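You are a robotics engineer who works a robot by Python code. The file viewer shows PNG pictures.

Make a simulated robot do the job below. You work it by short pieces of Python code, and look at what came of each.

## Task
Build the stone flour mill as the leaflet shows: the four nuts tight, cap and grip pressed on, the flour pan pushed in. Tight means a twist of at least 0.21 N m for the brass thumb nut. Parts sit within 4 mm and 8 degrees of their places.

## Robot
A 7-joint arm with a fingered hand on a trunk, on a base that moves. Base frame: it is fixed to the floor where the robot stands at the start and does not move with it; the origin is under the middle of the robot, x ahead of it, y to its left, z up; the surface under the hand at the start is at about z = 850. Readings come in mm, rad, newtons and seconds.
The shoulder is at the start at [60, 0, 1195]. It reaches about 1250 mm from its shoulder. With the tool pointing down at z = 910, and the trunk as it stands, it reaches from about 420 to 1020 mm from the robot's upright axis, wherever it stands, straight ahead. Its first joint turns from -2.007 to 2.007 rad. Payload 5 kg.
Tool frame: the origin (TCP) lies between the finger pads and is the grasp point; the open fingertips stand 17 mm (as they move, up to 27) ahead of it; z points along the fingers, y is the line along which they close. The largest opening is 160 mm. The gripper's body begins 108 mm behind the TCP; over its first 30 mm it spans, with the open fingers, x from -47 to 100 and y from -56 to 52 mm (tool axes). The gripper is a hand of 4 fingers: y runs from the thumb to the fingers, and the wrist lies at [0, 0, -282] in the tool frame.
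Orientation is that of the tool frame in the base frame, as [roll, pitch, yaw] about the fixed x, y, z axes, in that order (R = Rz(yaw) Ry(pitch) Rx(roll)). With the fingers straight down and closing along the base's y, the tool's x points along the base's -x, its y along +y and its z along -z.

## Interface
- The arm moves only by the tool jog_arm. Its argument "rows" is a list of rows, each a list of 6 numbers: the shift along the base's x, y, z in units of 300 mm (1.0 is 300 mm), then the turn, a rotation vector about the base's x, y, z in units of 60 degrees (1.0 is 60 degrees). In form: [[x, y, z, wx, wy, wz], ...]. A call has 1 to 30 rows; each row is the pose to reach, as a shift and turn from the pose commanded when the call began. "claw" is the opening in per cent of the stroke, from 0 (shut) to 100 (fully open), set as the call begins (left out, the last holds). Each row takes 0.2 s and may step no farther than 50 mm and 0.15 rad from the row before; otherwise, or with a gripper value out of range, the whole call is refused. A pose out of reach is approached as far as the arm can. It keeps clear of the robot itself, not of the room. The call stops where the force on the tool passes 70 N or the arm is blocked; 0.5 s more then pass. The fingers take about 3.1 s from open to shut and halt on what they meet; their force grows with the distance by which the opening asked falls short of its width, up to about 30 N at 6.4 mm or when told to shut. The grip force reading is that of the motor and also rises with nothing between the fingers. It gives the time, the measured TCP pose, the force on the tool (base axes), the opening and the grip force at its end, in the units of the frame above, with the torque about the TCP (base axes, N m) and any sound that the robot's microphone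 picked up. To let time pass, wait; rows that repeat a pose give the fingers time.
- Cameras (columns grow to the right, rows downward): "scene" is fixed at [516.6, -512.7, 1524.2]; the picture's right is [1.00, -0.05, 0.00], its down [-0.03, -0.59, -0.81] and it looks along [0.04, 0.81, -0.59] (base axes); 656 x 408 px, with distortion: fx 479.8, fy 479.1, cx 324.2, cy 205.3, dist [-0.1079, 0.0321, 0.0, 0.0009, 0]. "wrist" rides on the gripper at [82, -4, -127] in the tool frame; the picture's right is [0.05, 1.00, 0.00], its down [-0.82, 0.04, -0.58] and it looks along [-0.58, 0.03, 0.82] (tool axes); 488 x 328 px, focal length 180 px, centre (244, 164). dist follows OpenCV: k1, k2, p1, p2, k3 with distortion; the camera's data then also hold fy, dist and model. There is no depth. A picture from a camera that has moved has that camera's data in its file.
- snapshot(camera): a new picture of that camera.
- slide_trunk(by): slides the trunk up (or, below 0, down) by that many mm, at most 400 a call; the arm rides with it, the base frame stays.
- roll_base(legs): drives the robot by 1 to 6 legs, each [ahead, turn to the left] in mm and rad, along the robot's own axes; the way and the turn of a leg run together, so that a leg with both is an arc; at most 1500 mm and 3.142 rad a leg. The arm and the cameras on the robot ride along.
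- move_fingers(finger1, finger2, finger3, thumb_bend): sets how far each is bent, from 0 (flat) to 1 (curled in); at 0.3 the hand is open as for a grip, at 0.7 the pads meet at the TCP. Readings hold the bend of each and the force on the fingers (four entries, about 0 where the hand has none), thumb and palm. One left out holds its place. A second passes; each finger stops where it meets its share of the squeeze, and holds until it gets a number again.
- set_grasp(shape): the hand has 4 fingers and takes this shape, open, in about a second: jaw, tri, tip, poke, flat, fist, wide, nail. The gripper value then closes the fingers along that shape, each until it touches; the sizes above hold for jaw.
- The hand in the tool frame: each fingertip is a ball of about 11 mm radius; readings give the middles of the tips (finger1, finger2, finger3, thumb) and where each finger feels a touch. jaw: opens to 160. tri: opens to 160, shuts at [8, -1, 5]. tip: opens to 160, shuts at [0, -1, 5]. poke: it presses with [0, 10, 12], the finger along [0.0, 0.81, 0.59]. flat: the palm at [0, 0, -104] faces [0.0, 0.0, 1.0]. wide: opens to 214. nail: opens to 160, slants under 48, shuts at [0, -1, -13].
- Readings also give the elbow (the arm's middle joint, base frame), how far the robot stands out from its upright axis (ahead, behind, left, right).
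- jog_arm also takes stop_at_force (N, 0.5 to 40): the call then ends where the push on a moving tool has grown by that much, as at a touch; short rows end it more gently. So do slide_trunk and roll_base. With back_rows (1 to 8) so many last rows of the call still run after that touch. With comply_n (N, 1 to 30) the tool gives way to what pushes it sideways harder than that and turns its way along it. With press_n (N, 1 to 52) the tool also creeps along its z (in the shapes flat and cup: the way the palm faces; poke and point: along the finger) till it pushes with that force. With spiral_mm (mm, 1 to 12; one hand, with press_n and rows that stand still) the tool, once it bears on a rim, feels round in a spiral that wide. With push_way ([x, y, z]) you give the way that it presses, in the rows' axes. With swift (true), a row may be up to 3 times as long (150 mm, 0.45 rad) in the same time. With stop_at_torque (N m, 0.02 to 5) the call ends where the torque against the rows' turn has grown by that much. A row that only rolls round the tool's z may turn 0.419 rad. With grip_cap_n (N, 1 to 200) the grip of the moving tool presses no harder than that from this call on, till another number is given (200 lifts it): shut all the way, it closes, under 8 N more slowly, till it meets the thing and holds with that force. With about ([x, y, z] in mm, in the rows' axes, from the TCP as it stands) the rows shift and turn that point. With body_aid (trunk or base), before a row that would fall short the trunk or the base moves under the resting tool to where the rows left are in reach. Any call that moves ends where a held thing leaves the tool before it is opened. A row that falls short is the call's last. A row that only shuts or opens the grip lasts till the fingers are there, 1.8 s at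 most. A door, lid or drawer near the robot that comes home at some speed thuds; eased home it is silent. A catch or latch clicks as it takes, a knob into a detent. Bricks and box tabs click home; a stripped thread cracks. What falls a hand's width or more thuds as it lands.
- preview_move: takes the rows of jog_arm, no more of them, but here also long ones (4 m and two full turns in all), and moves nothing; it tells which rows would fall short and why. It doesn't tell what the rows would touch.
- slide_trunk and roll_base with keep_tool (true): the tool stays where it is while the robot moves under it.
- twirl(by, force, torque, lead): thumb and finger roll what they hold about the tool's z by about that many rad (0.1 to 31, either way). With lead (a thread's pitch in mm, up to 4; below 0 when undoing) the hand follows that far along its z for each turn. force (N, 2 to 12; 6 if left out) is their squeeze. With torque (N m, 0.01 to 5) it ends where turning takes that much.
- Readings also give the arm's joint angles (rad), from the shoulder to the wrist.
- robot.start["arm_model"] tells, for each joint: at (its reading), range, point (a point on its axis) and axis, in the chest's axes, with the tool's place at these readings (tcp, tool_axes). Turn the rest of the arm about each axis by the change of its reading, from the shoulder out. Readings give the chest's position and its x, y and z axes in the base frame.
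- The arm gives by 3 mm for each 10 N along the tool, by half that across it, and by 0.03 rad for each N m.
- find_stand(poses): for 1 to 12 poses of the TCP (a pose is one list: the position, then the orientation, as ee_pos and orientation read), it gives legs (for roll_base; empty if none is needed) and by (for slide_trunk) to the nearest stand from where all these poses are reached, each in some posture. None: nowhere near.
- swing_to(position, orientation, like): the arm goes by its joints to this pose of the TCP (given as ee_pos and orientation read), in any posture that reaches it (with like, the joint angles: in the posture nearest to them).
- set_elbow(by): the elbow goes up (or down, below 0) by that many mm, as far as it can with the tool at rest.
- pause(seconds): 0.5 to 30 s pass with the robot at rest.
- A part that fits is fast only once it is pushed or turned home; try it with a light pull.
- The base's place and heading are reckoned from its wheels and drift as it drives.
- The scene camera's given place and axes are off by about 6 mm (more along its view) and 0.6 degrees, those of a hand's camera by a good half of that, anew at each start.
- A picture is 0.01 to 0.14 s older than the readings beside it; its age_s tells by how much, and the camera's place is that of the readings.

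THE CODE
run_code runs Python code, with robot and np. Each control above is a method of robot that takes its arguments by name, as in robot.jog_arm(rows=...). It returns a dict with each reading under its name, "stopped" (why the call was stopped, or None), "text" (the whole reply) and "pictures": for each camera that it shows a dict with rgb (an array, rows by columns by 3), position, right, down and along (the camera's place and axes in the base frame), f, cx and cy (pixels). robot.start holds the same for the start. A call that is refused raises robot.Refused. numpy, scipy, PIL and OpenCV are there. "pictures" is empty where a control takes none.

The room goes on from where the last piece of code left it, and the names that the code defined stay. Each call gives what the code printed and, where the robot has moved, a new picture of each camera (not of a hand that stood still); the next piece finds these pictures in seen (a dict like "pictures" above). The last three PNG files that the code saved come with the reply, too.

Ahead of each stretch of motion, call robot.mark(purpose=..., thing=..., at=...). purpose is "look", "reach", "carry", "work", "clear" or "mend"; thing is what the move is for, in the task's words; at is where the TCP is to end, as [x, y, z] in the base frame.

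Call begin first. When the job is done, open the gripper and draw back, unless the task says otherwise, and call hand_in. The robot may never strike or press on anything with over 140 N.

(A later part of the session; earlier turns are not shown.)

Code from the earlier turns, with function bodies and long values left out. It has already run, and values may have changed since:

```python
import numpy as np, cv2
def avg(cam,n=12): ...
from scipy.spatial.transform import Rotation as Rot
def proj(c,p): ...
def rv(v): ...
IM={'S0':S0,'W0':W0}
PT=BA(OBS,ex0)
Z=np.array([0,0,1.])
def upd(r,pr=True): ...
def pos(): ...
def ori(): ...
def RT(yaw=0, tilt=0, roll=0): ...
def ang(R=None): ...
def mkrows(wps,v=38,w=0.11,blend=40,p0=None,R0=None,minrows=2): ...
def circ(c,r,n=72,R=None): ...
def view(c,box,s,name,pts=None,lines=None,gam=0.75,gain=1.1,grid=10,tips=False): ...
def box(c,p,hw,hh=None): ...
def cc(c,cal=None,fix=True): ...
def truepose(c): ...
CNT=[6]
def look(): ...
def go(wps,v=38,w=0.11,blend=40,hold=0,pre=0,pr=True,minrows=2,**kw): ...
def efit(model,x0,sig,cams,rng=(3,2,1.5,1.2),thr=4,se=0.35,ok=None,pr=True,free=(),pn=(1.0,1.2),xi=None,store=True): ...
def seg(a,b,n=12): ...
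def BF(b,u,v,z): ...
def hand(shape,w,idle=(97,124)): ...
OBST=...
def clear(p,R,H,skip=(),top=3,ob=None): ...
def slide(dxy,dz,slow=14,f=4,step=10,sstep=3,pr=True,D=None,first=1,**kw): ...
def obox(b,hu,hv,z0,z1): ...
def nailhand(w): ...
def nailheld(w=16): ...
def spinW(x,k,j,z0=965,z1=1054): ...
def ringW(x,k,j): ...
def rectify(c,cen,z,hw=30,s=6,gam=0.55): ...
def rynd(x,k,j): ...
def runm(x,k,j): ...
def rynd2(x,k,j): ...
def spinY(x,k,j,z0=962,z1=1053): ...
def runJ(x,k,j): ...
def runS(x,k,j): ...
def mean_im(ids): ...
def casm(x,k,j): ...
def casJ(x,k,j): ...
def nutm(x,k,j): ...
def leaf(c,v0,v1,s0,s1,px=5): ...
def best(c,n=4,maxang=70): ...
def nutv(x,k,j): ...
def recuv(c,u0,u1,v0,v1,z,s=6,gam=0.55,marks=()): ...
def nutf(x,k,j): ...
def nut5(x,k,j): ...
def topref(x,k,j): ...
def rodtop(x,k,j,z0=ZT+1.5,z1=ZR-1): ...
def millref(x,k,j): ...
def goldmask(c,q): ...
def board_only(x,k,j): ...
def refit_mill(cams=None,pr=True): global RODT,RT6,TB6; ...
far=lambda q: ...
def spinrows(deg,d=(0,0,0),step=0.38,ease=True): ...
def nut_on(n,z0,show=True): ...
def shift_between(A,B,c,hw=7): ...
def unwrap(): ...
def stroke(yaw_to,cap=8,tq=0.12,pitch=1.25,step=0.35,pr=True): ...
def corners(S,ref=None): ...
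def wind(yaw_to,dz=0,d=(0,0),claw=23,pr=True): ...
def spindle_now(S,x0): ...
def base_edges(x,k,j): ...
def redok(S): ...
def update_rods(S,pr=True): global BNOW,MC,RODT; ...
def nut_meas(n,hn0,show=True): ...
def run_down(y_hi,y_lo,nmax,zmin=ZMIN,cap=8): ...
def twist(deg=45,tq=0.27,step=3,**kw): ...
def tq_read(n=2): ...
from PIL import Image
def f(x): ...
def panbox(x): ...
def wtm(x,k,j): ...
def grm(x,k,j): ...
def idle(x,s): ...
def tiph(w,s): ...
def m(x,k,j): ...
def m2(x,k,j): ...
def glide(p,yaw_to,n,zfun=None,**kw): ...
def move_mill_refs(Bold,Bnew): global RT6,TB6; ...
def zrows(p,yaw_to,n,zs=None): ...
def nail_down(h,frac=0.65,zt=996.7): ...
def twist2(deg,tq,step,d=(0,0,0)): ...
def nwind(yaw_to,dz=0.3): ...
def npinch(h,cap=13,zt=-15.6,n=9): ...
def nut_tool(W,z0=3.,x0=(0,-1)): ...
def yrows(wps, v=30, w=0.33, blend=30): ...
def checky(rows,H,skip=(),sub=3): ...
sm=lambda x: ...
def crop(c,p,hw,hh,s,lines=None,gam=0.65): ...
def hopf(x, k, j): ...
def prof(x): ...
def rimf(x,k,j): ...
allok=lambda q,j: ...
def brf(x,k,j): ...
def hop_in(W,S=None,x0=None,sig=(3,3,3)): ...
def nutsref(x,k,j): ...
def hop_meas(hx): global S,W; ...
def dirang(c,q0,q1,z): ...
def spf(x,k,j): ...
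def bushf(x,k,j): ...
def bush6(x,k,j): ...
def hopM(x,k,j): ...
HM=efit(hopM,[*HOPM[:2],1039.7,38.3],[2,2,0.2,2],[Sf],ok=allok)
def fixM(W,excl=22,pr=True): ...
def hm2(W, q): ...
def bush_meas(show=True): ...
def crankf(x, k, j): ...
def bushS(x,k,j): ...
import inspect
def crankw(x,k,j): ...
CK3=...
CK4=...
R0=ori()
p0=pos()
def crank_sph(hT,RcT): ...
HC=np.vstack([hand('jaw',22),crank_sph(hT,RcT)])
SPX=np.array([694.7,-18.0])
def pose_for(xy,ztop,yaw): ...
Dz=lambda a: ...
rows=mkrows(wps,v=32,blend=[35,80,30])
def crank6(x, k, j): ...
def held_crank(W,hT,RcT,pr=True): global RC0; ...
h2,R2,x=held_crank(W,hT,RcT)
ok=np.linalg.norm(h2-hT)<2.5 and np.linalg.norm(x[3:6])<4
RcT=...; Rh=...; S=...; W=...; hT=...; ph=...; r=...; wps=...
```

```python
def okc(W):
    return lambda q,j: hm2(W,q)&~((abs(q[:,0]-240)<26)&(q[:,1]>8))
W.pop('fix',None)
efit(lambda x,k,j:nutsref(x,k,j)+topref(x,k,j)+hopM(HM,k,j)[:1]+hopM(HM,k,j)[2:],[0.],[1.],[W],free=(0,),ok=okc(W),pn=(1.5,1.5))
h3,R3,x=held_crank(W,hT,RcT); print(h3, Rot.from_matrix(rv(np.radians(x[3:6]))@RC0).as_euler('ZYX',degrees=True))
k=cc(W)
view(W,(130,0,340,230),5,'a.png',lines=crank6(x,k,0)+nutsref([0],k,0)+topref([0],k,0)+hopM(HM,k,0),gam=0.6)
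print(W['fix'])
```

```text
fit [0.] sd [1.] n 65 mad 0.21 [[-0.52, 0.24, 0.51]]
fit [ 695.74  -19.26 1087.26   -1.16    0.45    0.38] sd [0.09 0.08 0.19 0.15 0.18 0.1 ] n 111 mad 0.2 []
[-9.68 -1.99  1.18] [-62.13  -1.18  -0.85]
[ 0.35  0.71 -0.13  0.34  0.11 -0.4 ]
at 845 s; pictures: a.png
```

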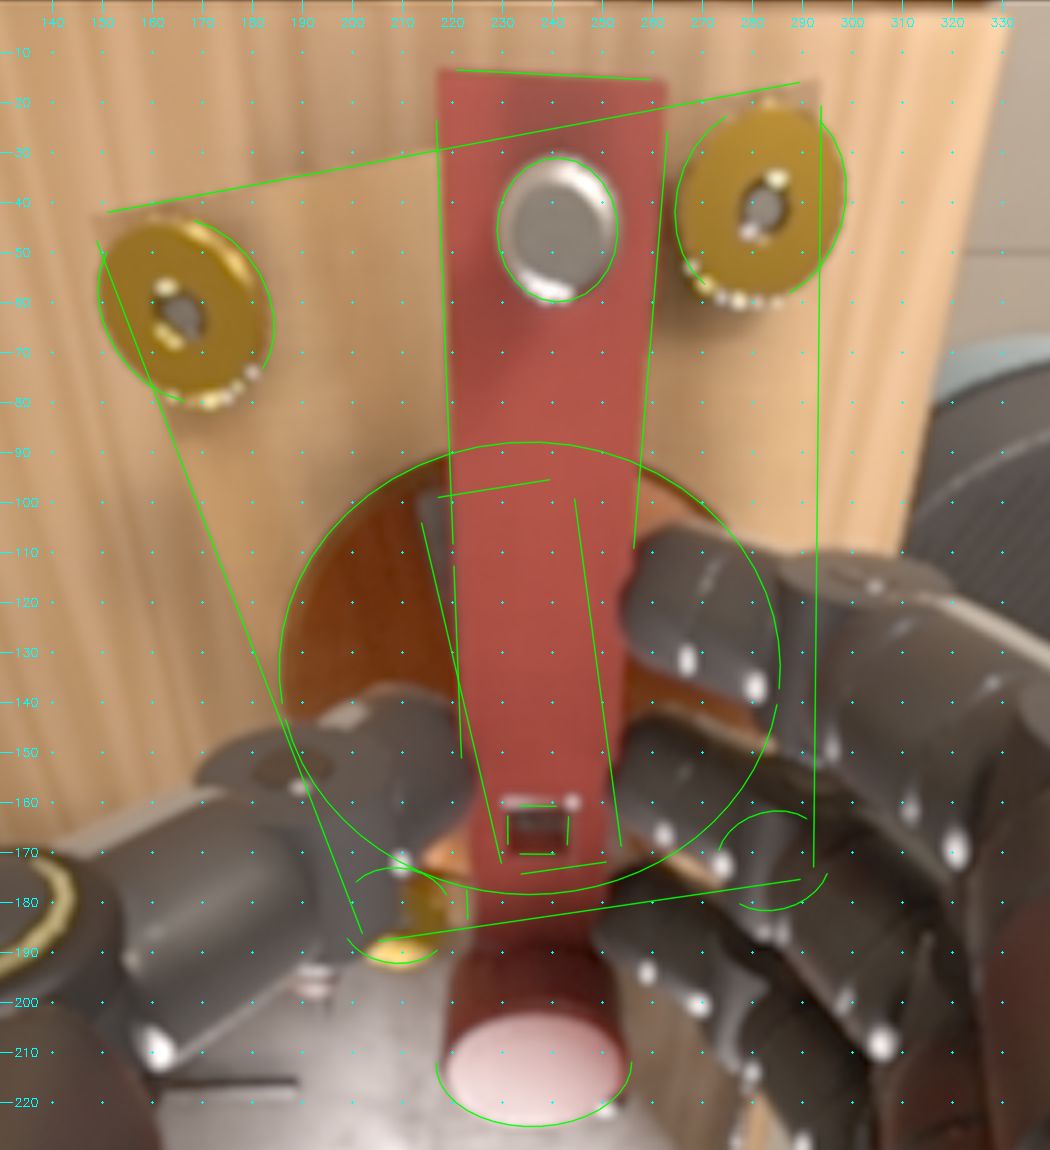

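```python
def meas_crank(pr=True):
    global S,W,XC,RCW
    S,W=look(); W.pop('fix',None)
    efit(lambda x,k,j:nutsref(x,k,j)+topref(x,k,j)+hopM(HM,k,j)[:1]+hopM(HM,k,j)[2:],[0.],[1.],[W],free=(0,),ok=okc(W),pn=(1.5,1.5),pr=pr)
    h,R,x=held_crank(W,hT,RcT,pr); RCW=rv(np.radians(x[3:6]))@RC0; XC=x
    print('hole top',x[:3].round(2),'bottom',(x[:3]-RCW[:,2]*9.7).round(2),'ypr',Rot.from_matrix(RCW).as_euler('ZYX',degrees=True).round(2),'in tool',h.round(2))
    return x
RCW=rv(np.radians(x[3:6]))@RC0
Dfix=Rot.from_matrix(Dz(-62.4)@RCW.T).as_rotvec(); D=rv(Dfix*0.6)
r=slide([-0.4,0.4],5,slow=5,f=3,sstep=2,D=D)
x=meas_crank()
```

```text
t=846.4 pos [ 697.6  -27.5 1083.6] ypr [116.34, -0.46, 2.38] F [-0.5, 0.5, -3.5] T [-0.01, -0.03, -0.06] w 20.1 gf 29.9 ff [10.2, 9.1, 8.3, 0.1, 27.4, 0.0] | stop: None
    {'touch': [[29.6, 8.7, 4.7], [-0.2, 10.6, 5.4], [-31.1, 10.5, 4.9], [0.5, -13.5, 3.2]]}
fit [0.] sd [1.] n 68 mad 0.14 [[-1.89, 0.0, 0.46]]
fit [ 693.54  -17.79 1082.84   -1.07    0.24    0.43] sd [0.09 0.08 0.19 0.15 0.19 0.1 ] n 119 mad 0.25 []
hole top [ 693.54  -17.79 1082.84] bottom [ 693.52  -17.87 1073.14] ypr [-62.55  -0.35  -0.32] in tool [-9.66 -2.42  1.2 ]
at 846 s; pictures: scene, wrist
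```

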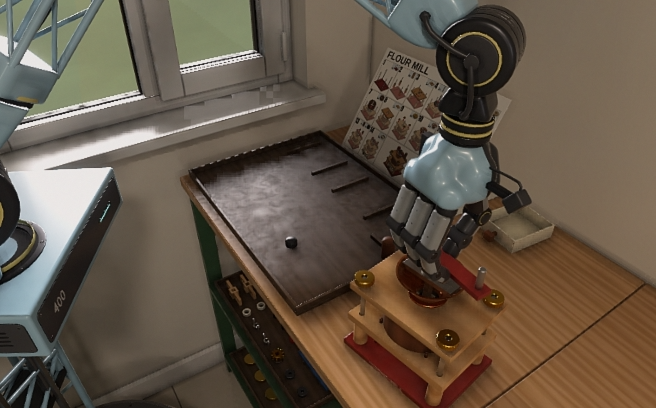

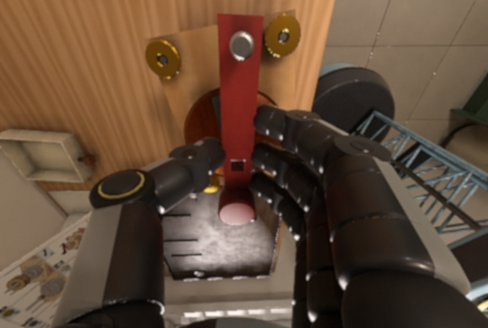

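```python
r=slide([0.6,0.0],22,slow=22,f=3,sstep=2)
x=meas_crank()
view(W,(200,130,280,200),12,'a.png',gam=0.6,lines=[circ(np.r_[SPX,1069.4],4)])
```

```text
t=849.0 pos [ 697.8  -27.3 1062.4] ypr [116.34, -0.46, 2.38] F [1.1, -1.7, -3.2] T [-0.05, -0.03, 0.0] w 20.1 gf 30.1 ff [10.2, 9.0, 8.4, 0.1, 27.7, 0.1] | stop: None
    {'touch': [[30.4, 8.1, 5.5], [0.2, 10.4, 5.1], [-30.0, 11.4, 4.7], [-0.4, -13.8, 4.0]]}
fit [0.] sd [1.] n 71 mad 0.19 [[-1.29, -0.21, -0.59]]
fit [ 694.49  -17.71 1060.59   -0.99    0.32    0.28] sd [0.09 0.08 0.2  0.15 0.19 0.09] n 114 mad 0.25 []
hole top [ 694.49  -17.71 1060.59] bottom [ 694.46  -17.77 1050.89] ypr [-62.7   -0.24  -0.36] in tool [-9.67 -2.6   1.18]
at 849 s; pictures: scene, wrist, a.png
```

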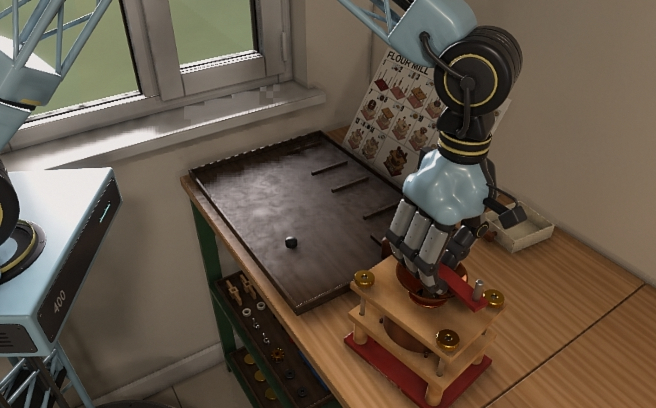

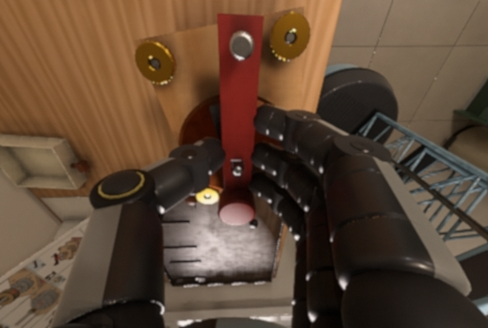

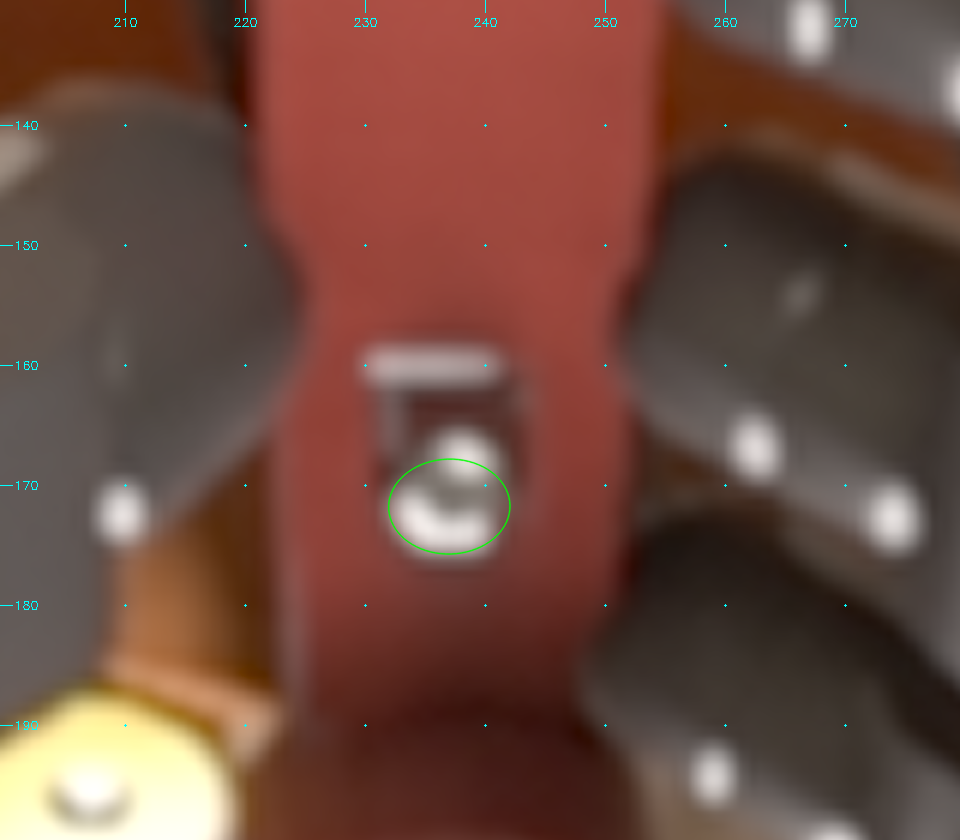

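```python
tp,tR=truepose(W)
ab=np.r_[XC[:2]-tp[:2],0]
robot.mark(purpose='work',thing='crank',at=(pos()+[2,0,-4]).tolist())
rows=[[0,0,-z/300,0,0,a/60] for z,a in ((0.4,2),(1,5.5),(1.6,9),(2,11.3))]
r=upd(robot.jog_arm(rows=rows,about=ab.tolist(),stop_at_torque=0.3)); unwrap()
r=slide([0,0],4.5,slow=4,f=4,sstep=1)
x=meas_crank()
view(S,box(S,[705,-30,1050],65,50),8,'a.png')
```

```text
t=850.2 pos [ 700.4  -26.2 1061.4] ypr [127.75, -0.63, 2.15] F [-0.6, -1.0, -2.6] T [0.0, -0.01, -0.03] w 20.1 gf 29.8 ff [10.5, 9.1, 8.3, 0.0, 27.8, 0.1] | stop: None
    {'touch': [[29.3, 9.2, 4.9], [0.1, 9.4, 6.0], [-29.8, 10.6, 5.6], [-0.2, -13.6, 3.8]]}
t=851.4 pos [ 699.2  -26.8 1056.6] ypr [127.69, -0.63, 2.15] F [0.8, -0.2, 0.1] T [-0.04, -0.03, 0.0] w 20.1 gf 30.3 ff [10.2, 8.9, 8.5, 0.0, 28.0, 0.1] | stop: None
    {'touch': [[29.6, 8.7, 5.8], [-0.6, 10.0, 5.9], [-29.9, 9.6, 5.6], [0.1, -14.2, 4.0]]}
fit [0.] sd [1.] n 66 mad 0.26 [[-0.44, -0.07, -0.32]]
fit [ 695.07  -17.15 1055.76   -1.1     0.81   -0.14] sd [0.1  0.09 0.19 0.17 0.18 0.1 ] n 115 mad 0.3 []
hole top [ 695.07  -17.15 1055.76] bottom [ 694.95  -17.18 1046.06] ypr [-51.78   0.3   -0.71] in tool [-9.95 -3.05  0.52]
at 851 s; pictures: scene, wrist, a.png
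```

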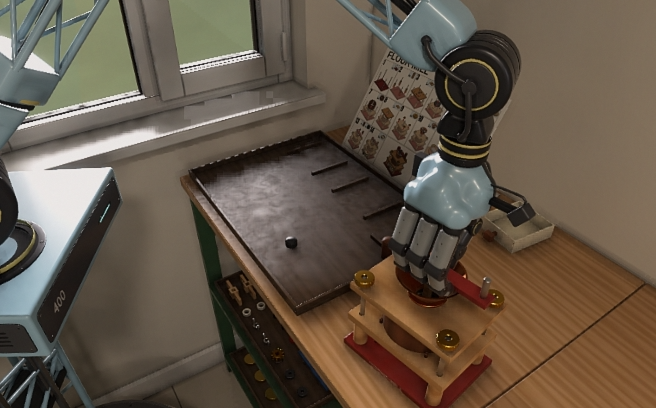

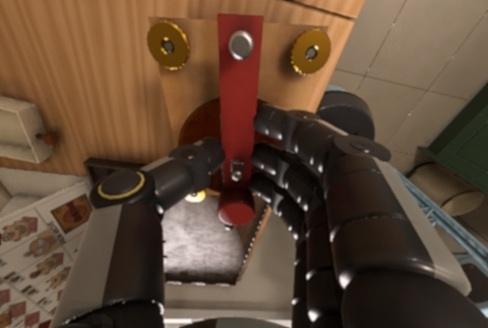

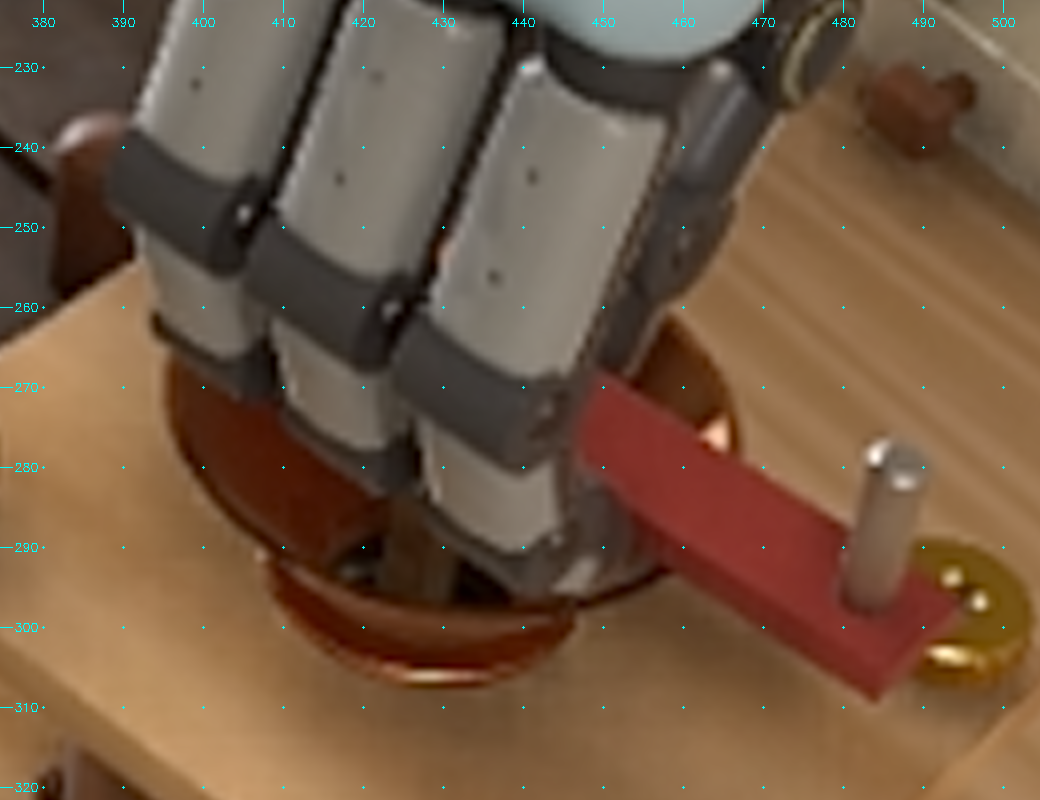

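```python
robot.mark(purpose='clear',thing='crank',at=(pos()+[-10,15,68]).tolist())
rows=[[0,0,0.3/300,0,0,0],[0,0,1/300,0,0,0],[0,0,3/300,0,0,0]]+[[x/300,y/300,z/300,0,0,0] for x,y,z in ((0,0,10),(0,0,24),(-1,1,42),(-5,7,58),(-10,15,68))]
r=upd(robot.jog_arm(rows=rows,claw=20))
r=upd(robot.set_grasp(shape='tri')); print(r['fingertips'],r['bend'])
S,W=look()
view(S,box(S,[705,-30,1050],65,50),8,'a.png')
view(W,(130,0,340,230),5,'b.png',gam=0.6)
```

```text
t=855.1 pos [ 690.6  -10.1 1124.9] ypr [127.69, -0.52, 2.15] F [-0.1, -0.5, -0.2] T [0.01, 0.04, -0.02] w 31.4 gf 0.0 ff [0.0, 0.0, 0.1, 0.1, 0.0, 0.2] | stop: None
t=856.0 pos [ 690.6  -10.1 1124.5] ypr [127.69, -0.63, 2.15] F [0.7, 0.2, 0.1] T [0.04, 0.01, -0.01] w 159.3 gf 0.0 ff [0.0, 0.0, 0.0, 0.1, 0.0, 0.0] | stop: None
[[30.4, 86.7, 7.2], [0.6, 87.5, 7.5], [-29.4, 116.5, -8.5], [0.1, -89.8, 6.1]] [0.32, 0.32, 0.08, 0.31]
at 856 s; pictures: scene, wrist, a.png, b.png
```

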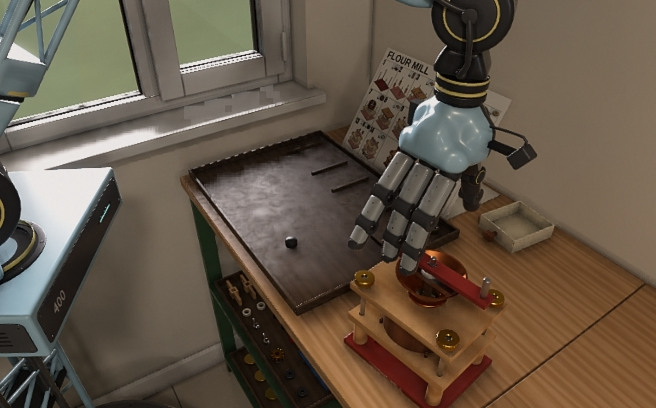

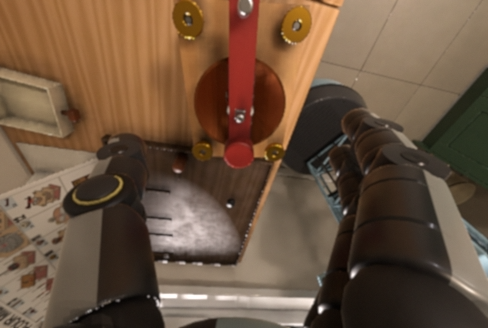

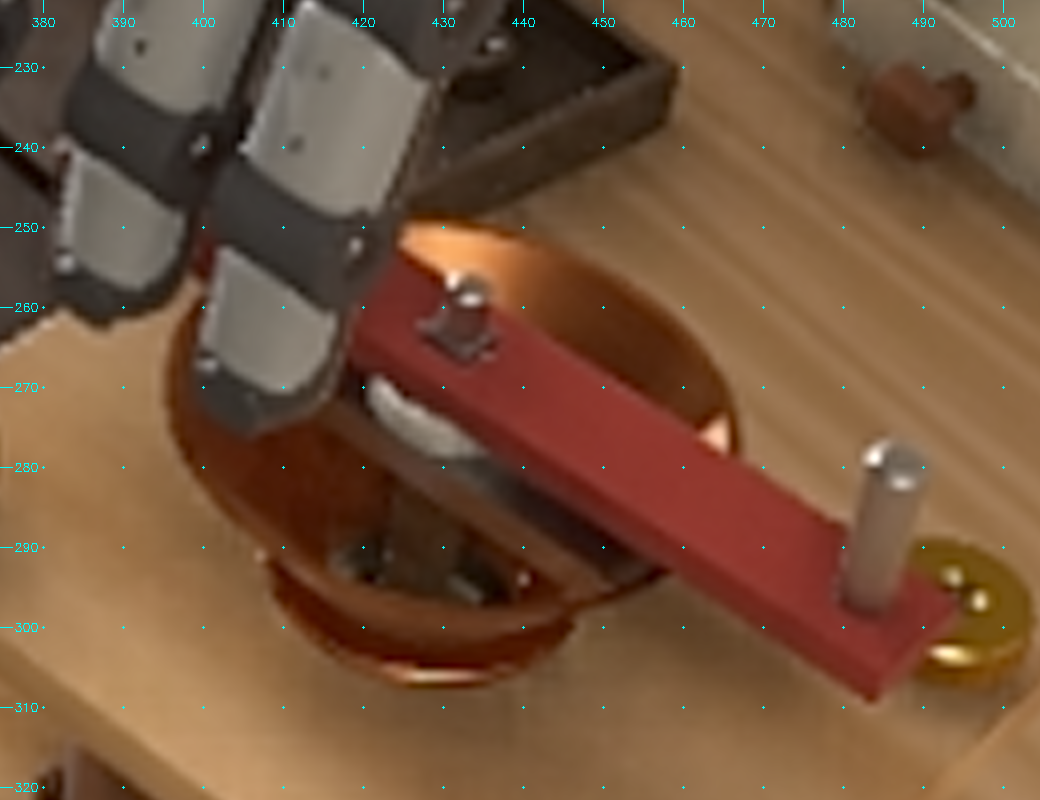

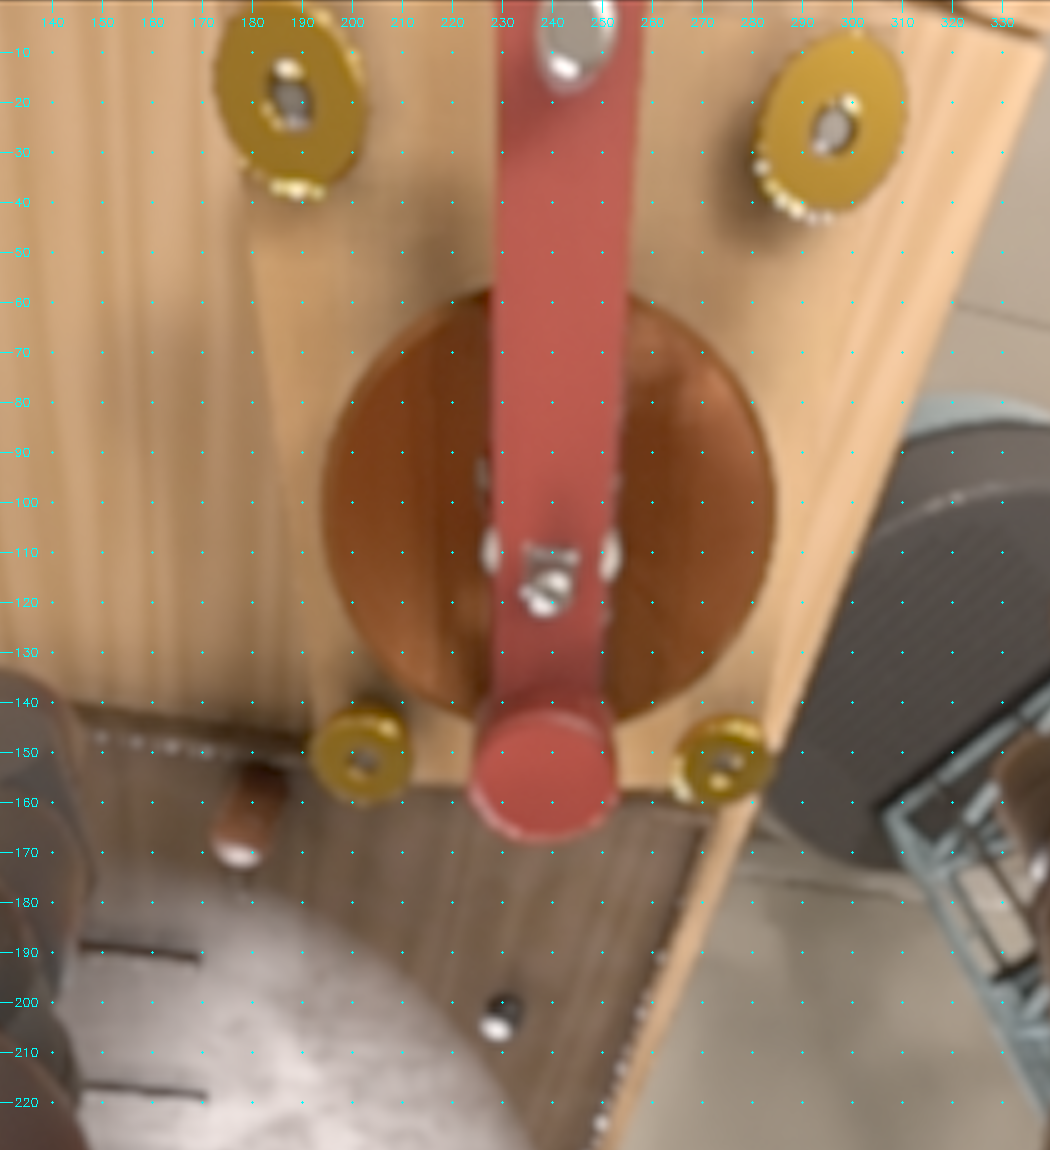

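```python
fixM(W,excl=0)
def crank_on(x,k,j):
    return crank6(x,k,j)+[seg(*[np.array(x[:3])+rv(np.radians(x[3:6]))@RC0@np.array([u,s*12.2,0]) for u in (-22,45)],20) for s in (1,-1)]
RC0=Dz(-51.8)
XO=efit(crank_on,[695,-17.7,1056.3,0,0,0],[1,1,1,2,2,2],[W],ok=lambda q,j:q[:,1]>2,rng=(3,2,1.5,1.2),thr=3)
print(PT['cap'])
# closest earlier hand pictures of the cap
cand=[]
for n,c in IM.items():
    if n[0]=='W' and 'tcp' in c:
        try: k=cc(c)
        except Exception: continue
        p=np.array([483.4,270.5,872]); dep=(p-k['position'])@k['along']; q=proj(k,p)
        if dep>20 and 12<q[0]<476 and 12<q[1]<316 and hm2(c,q[None])[0]: cand.append((round(float(np.linalg.norm(p-k['position']))),n,q.round()))
cand.sort(key=lambda t:t[0]); print(cand[:8])
ims=[view(IM[n],(q[0]-16,q[1]-16,q[0]+16,q[1]+16),10,None,gam=0.45) for _,n,q in cand[:3]]+[view(S,box(S,[483.4,270.5,870],16),10,None,gam=0.45)[:320,:320]]
Image.fromarray(np.hstack([i[:320,:320] for i in ims])).save('a.png')
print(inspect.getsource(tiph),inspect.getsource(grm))
```

```text
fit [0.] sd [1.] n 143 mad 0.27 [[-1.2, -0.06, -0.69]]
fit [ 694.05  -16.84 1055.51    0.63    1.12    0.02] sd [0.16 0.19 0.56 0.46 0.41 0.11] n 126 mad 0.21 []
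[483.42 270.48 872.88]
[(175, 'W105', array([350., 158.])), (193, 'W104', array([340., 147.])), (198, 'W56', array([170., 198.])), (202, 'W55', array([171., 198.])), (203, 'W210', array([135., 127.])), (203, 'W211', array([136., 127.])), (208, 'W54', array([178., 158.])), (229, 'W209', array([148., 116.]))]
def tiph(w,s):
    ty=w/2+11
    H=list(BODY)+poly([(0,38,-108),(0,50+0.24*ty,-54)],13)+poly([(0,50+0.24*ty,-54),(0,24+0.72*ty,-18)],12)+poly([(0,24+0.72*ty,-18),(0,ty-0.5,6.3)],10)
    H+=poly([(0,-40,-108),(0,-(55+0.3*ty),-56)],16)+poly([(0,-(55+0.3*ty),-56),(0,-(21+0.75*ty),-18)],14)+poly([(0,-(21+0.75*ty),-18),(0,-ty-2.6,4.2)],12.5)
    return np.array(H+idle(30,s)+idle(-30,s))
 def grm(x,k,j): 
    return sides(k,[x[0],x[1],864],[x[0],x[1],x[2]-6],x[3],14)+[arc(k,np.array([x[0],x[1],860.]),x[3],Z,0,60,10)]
at 856 s; pictures: a.png
```

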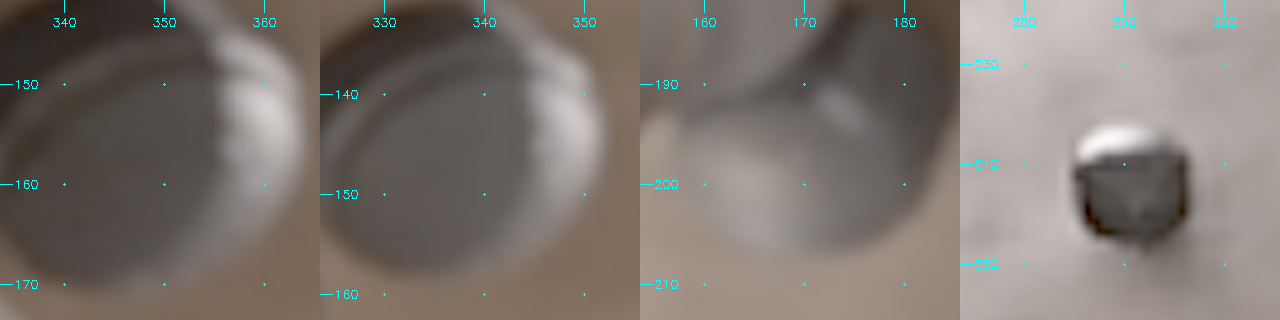

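```python
CB=[XO[0],XO[1],-51.8]
OBST['crank']=obox([*BF(CB,26,0,0)[:2],-51.8],71,12.3,1046,1056.6)
OBST['crankwt']=('c',)+tuple(OBST['cap'][1:]) if False else obox([*BF(CB,-43.5,0,0)[:2],-51.8],17.8,17.8,1046,1070.5)
OBST['crankpin']=obox([*BF(CB,85.3,0,0)[:2],-51.8],5,5,1056,1089.5)
print(OBST['cap'])
Pc=np.array([483.4,270.5,878.5])
for y in (-150,-160,-170,-180,-190): print(y,clear(Pc,RT(y,0,-1.5),tiph(25,1),skip=('cap',),top=3))
Rc=RT(-170,0,-1.5); Pc[:2]+=1.3*Rc[:2,1]
wps=[(np.array([560,180,1105]),RT(-195,0,-1.5)),(Pc+[3,-4,90],Rc),(Pc+[0,0,34],Rc)]
rows=mkrows(wps,v=33,blend=[90,40]); print(len(rows))
for i,rw in enumerate(rows):
    w=max(38,160-51*0.2*max(0,i-1)); rw=np.array(rw)
    print(i,round(w),(pos()+rw[:3]*300).round(),clear(pos()+rw[:3]*300,rv(rw[3:]*np.radians(60))@ori(),tiph(w,0),top=1))
print(robot.preview_move(rows=rows)['text'])
```

```text
('c', array([483.42, 270.48, 872.88]), 12.5, 860, 881)
-150 [(0.1, 'tray', [0, -26, 4]), (7.1, 'table', [0, -26, 4]), (40.6, 'twN', [-30, 98, 4])]
-160 [(0.1, 'tray', [0, -26, 4]), (7.1, 'table', [0, -26, 4]), (24.0, 'twN', [-30, 98, 4])]
-170 [(0.1, 'tray', [0, -26, 4]), (7.1, 'table', [0, -26, 4]), (8.9, 'twN', [-30, 98, 4])]
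-180 [(-3.7, 'twN', [-30, 98, 4]), (0.1, 'tray', [0, -26, 4]), (7.1, 'table', [0, -26, 4])]
-190 [(-6.7, 'twN', [-30, 98, 4]), (0.1, 'tray', [0, -26, 4]), (7.1, 'table', [0, -26, 4])]
16
0 160 [ 686.   -3. 1124.] [(76.2, 'hopM', [0, -94, 4])]
1 160 [ 672.   16. 1122.] [(74.2, 'crankwt', [0, 90, 6])]
2 150 [ 654.   43. 1119.] [(65.8, 'crankwt', [0, 85, 6])]
3 140 [ 636.   70. 1116.] [(60.4, 'crankwt', [0, 80, 6])]
4 129 [ 618.   96. 1114.] [(65.8, 'crankwt', [0, 75, 6])]
5 119 [ 599.  123. 1110.] [(80.7, 'crankwt', [0, 70, 6])]
6 109 [ 581.  148. 1102.] [(80.9, 'crankwt', [30, 124, -14])]
7 99 [ 564.  172. 1090.] [(83.4, 'crankwt', [30, 124, -14])]
8 89 [ 547.  194. 1072.] [(88.1, 'nNL', [30, 124, -14])]
9 78 [ 532.  213. 1051.] [(86.8, 'nNL', [30, 124, -14])]
10 68 [ 518.  229. 1027.] [(91.3, 'nNL', [30, 124, -14])]
11 58 [ 505.  244. 1002.] [(100.3, 'board', [30, 124, -14])]
12 48 [493. 258. 975.] [(77.2, 'cap', [0, -37, 4])]
13 38 [486. 266. 945.] [(48.0, 'cap', [0, -33, 4])]
14 38 [484. 269. 921.] [(26.4, 'cap', [0, -33, 4])]
15 38 [484. 269. 912.] [(19.9, 'cap', [0, -33, 4])]
every row is in reach
fingertips at the last pose, as now bent (base frame): [[527.0, 187.0, 907.0], [498.0, 182.0, 908.0], [473.0, 148.0, 924.0], [467.0, 356.0, 904.0]]
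at 856 s; pictures: scene, wrist
```

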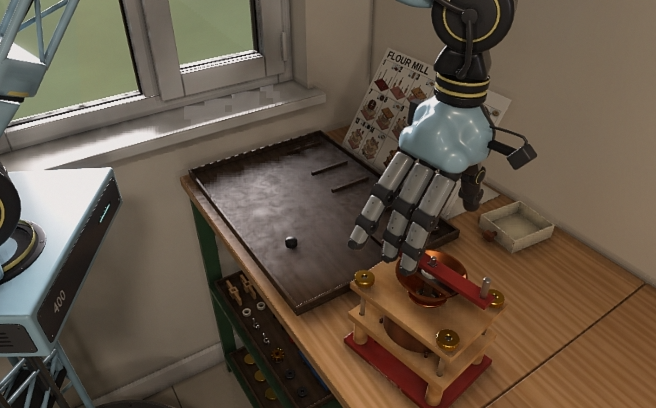

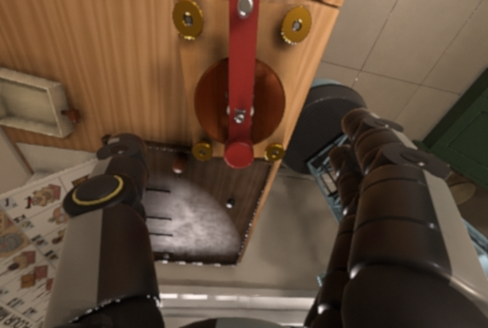

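```python
Rc=RT(-162,0,-1.5); Pc=np.array([483.4,270.5,878.5]); Pc[:2]+=1.3*Rc[:2,1]
robot.mark(purpose='reach',thing='cap',at=Pc.tolist())
r=upd(robot.set_grasp(shape='tip'),pr=False)
wps=[(np.array([560,180,1105]),RT(-190,0,-1.5)),(Pc+[4,-5,90],Rc),(Pc+[0.8,-1.5,30],Rc)]
r=go(wps,v=33,blend=[90,40],claw=24); unwrap()
S,W=look(); print(W['tips'])
cp=np.array([483.4,270.5,0])
view(W,(190,95,290,185),11,'a.png',gam=0.45,lines=[circ(cp+Z*860,12.5),circ(cp+Z*876,12.5)])
view(S,box(S,[483,270,885],35,35),12,'b.png',gam=0.6,tips=True)
```

```text
t=860.6 pos [484.2 267.1 906.8] ypr [-161.95, -0.06, 1.87] F [0.4, -0.9, 0.2] T [-0.03, 0.0, -0.06] w 39.1 gf 0.1 ff [0.1, 0.0, 0.0, 0.0, 0.0, 0.0] | stop: None
[[ 30.2 123.8 -15.4]
 [ -0.3  28.5   6.4]
 [-30.  121.9 -11.3]
 [ -0.3 -31.6   4.4]]
at 861 s; pictures: scene, wrist, a.png, b.png
```

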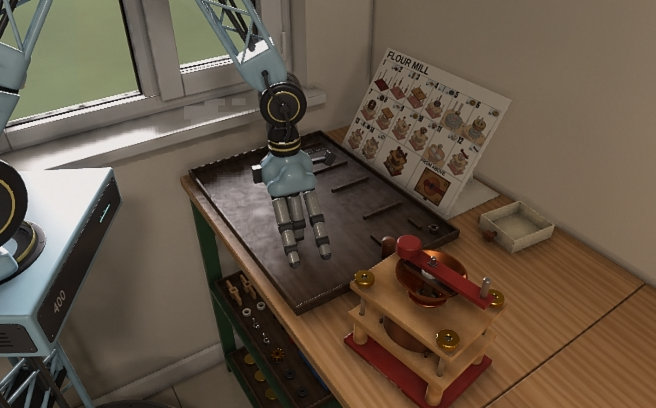

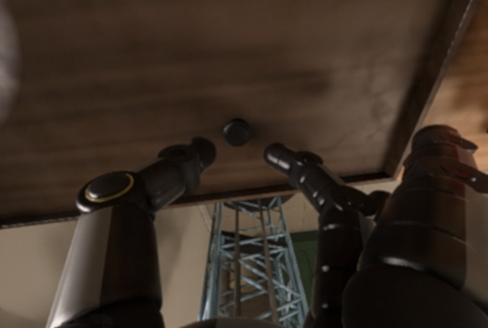

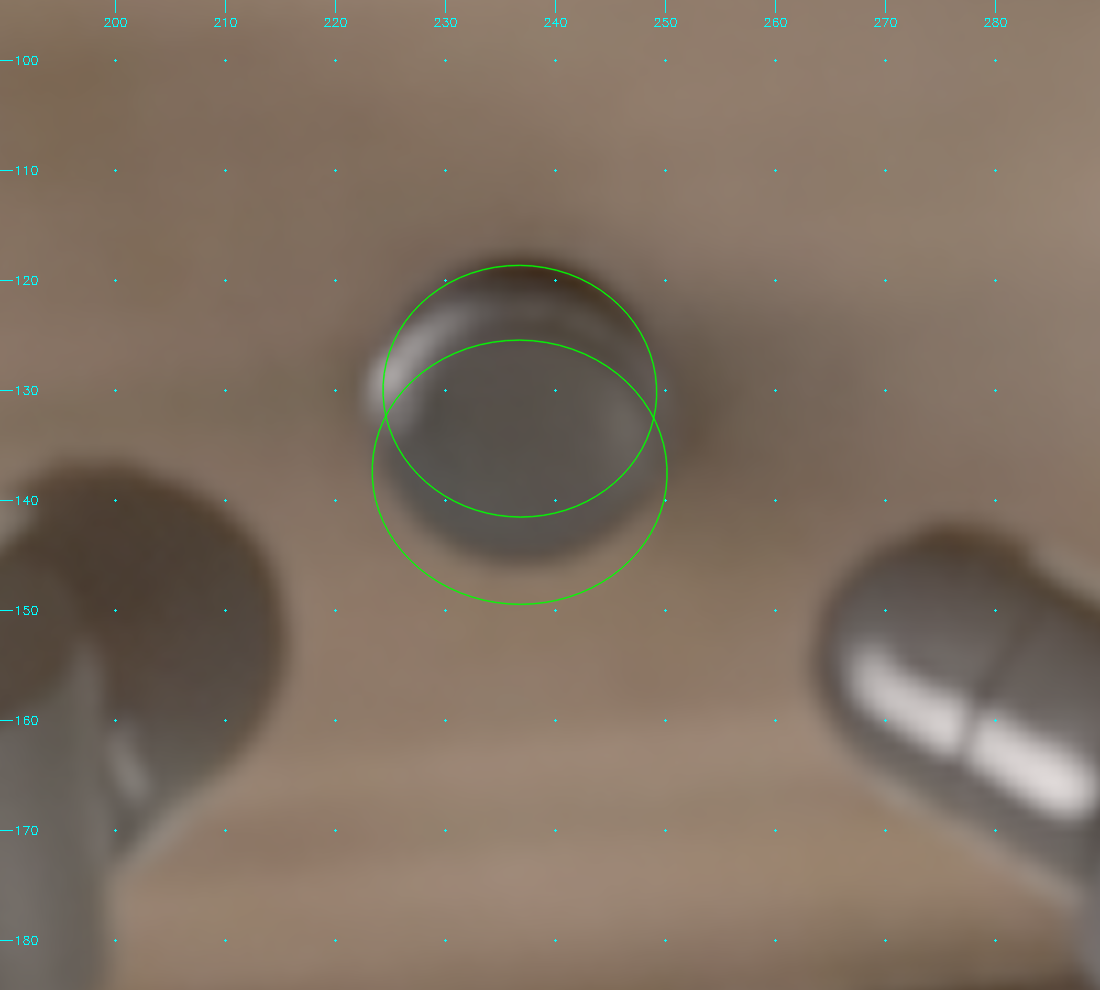

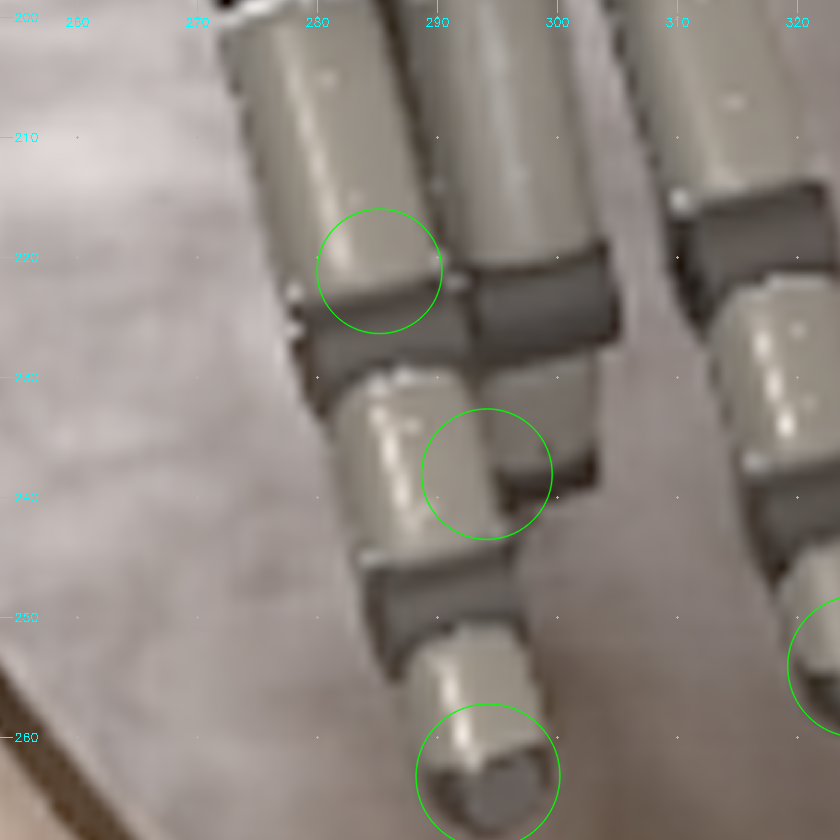

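```python
from scipy.spatial import ConvexHull
def revsil(k,o,prof,R=np.eye(3),n=48):
    t=np.linspace(0,2*np.pi,120,endpoint=False)
    P=np.vstack([np.c_[r*np.cos(t),r*np.sin(t),np.full(len(t),z)] for r,z in prof])@R.T+o
    q=proj(k,P); c=q.mean(0); a=np.linspace(0,2*np.pi,n+1); d=np.c_[np.cos(a),np.sin(a)]
    s=(q-c)@d.T; w=np.exp((s-s.max(0))*25); w/=w.sum(0)
    return w.T@P
def capprof(r,h1,h2,r2): return [(r,0),(r,h1),(r-(r-r2)*0.3,h1+(h2-h1)*0.7),(r2,h2)]
def capm(x,k,j): return [revsil(k,np.array([x[0],x[1],x[6]]),capprof(*x[2:6]))]
ids=[i for i in range(150,CNT[0]) if 'S%d'%i in IM and np.linalg.norm(IM['S%d'%i]['tcp'][:2]-[483,270])>170]
ref=np.median([IM['S%d'%i]['rgb'][225:260,275:310].astype(float) for i in ids],0)
ids=[i for i in ids if abs(IM['S%d'%i]['rgb'][225:260,275:310]-ref).mean()<4]; print(len(ids))
SM=mean_im(ids)
W2=dict(W); W2['rgb']=avg('wrist',30)['rgb']; W2.pop('_gm',None)
XCAP=efit(capm,[483.4,270.5,13,8.7,15,9,859.5],[2,2,1,2,2,2,0.5],[W2,SM],ok=allok,rng=(2.5,2,1.5,1.2),thr=1.5)
def capl(x,k): return capm(x,k,0)+[circ([x[0],x[1],x[6]+x[3]],x[2]),circ([x[0],x[1],x[6]+x[4]],x[5])]
a=view(W2,(217,112,257,152),16,None,gam=0.45,gain=1.5); b=view(W2,(217,112,257,152),16,None,gam=0.45,gain=1.5,lines=capl(XCAP,cc(W2)))
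c=view(SM,(281,232,301,252),32,None,gam=0.5); d=view(SM,(281,232,301,252),32,None,gam=0.5,lines=capl(XCAP,cc(SM)))
Image.fromarray(np.vstack([np.hstack([a,b]),np.hstack([c,d])])).save('a.png')
```

```text
75
fit [484.07 270.34  12.76  10.48  13.5    8.16 859.57] sd [0.2  0.16 0.19 0.83 1.7  1.91 0.37] n 78 mad 0.15 []
at 861 s; pictures: a.png
```

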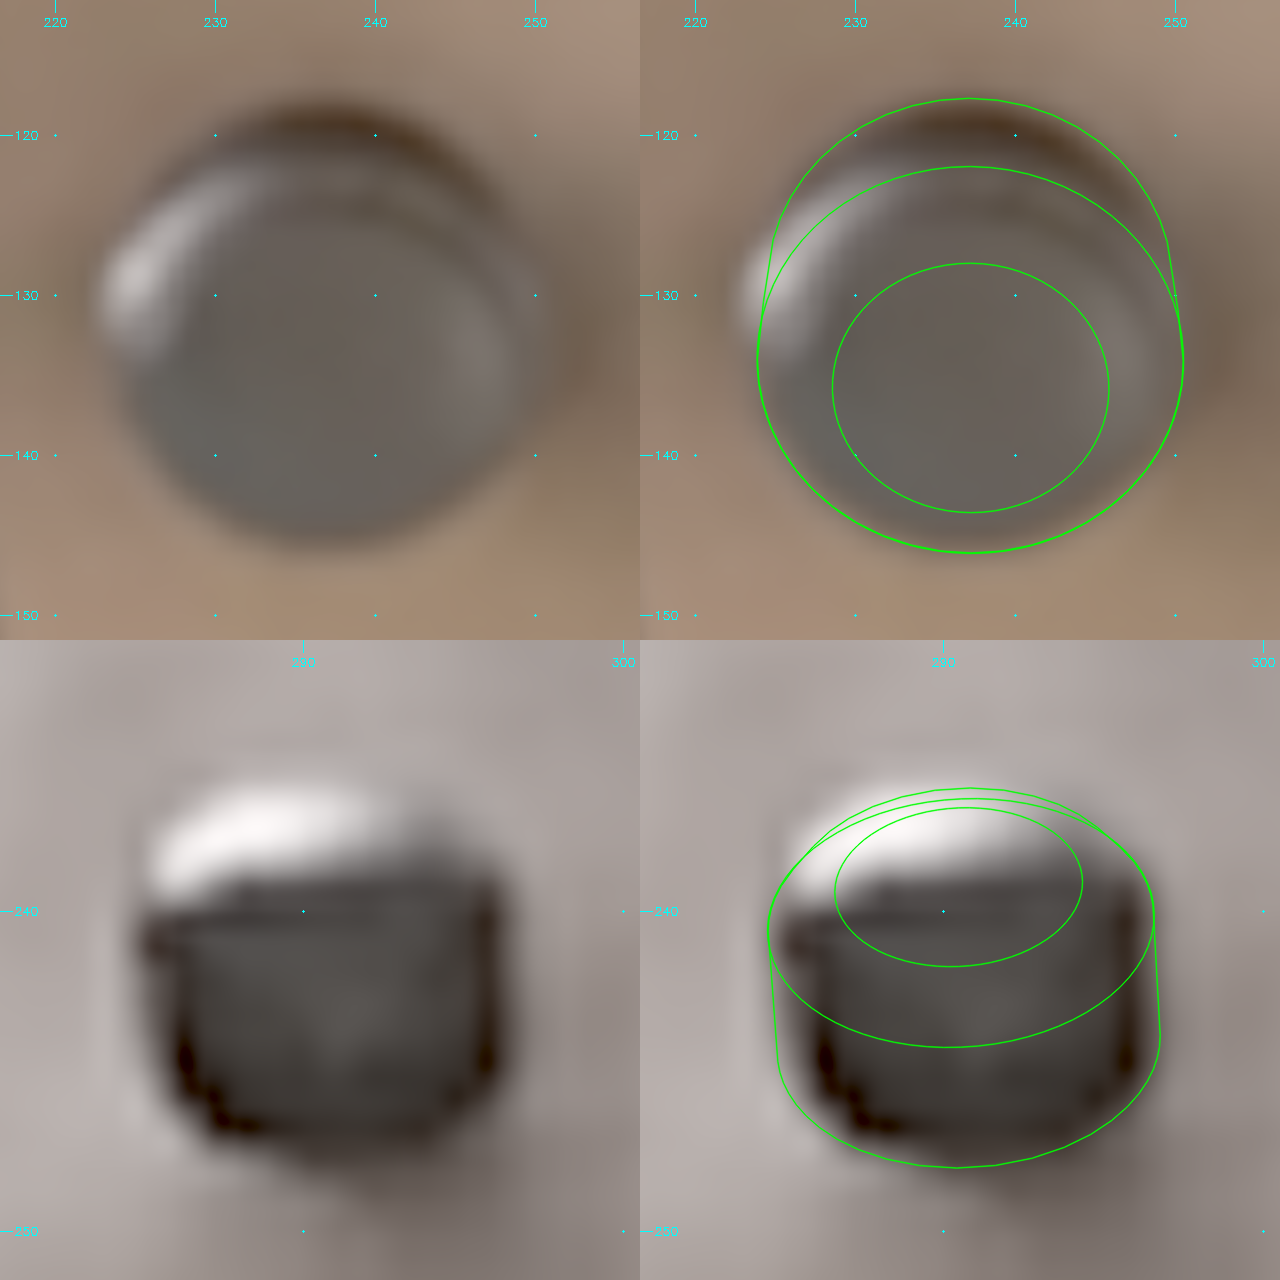

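```python
sigc=[2,2,0.1,0.3,0.5,0.5,0.4]
xc=efit(capm,XCAP,sigc,[W2],ok=allok,rng=(2,1.5,1.2),thr=1.5)
Pc=np.array([xc[0],xc[1],877.6]); Pc[:2]+=1.6*ori()[:2,1]; d=Pc-pos(); print(d)
r=slide(d[:2]*np.array([0.7,0.75]),-d[2],slow=29,f=2.5,sstep=4,first=3)
S,W=look()
xc=efit(capm,XCAP,sigc,[W],ok=lambda q,j:(abs(q[:,0]-238)<11),rng=(3,2,1.5,1.2),thr=1.5)
print('in tool',ori().T@(np.r_[xc[:2],xc[6]+12]-pos()),W['tips'][[1,3]])
view(W,(190,115,290,195),11,'a.png',gam=0.45,lines=capl(xc,cc(W)),tips=True)
```

```text
fit [484.   270.37  12.77  10.46  13.5    8.16 859.58] sd [0.23 0.17 0.08 0.27 0.5  0.5  0.39] n 41 mad 0.11 []
[  0.29   1.75 -29.2 ]
t=862.6 pos [484.2 266.1 878.1] ypr [-162.07, -0.11, 1.75] F [-0.3, 0.0, 0.8] T [-0.02, -0.01, 0.03] w 39.1 gf 0.1 ff [0.1, 0.0, 0.1, 0.0, 0.1, 0.0] | stop: None
fit [485.64 269.37  12.8   10.52  13.71   8.3  859.63] sd [0.26 0.28 0.09 0.28 0.41 0.47 0.39] n 22 mad 0.05 []
in tool [ 2.39 -2.86  6.38] [[ -0.3  28.5   6.4]
 [ -0.3 -31.6   4.4]]
at 863 s; pictures: scene, wrist, a.png
```

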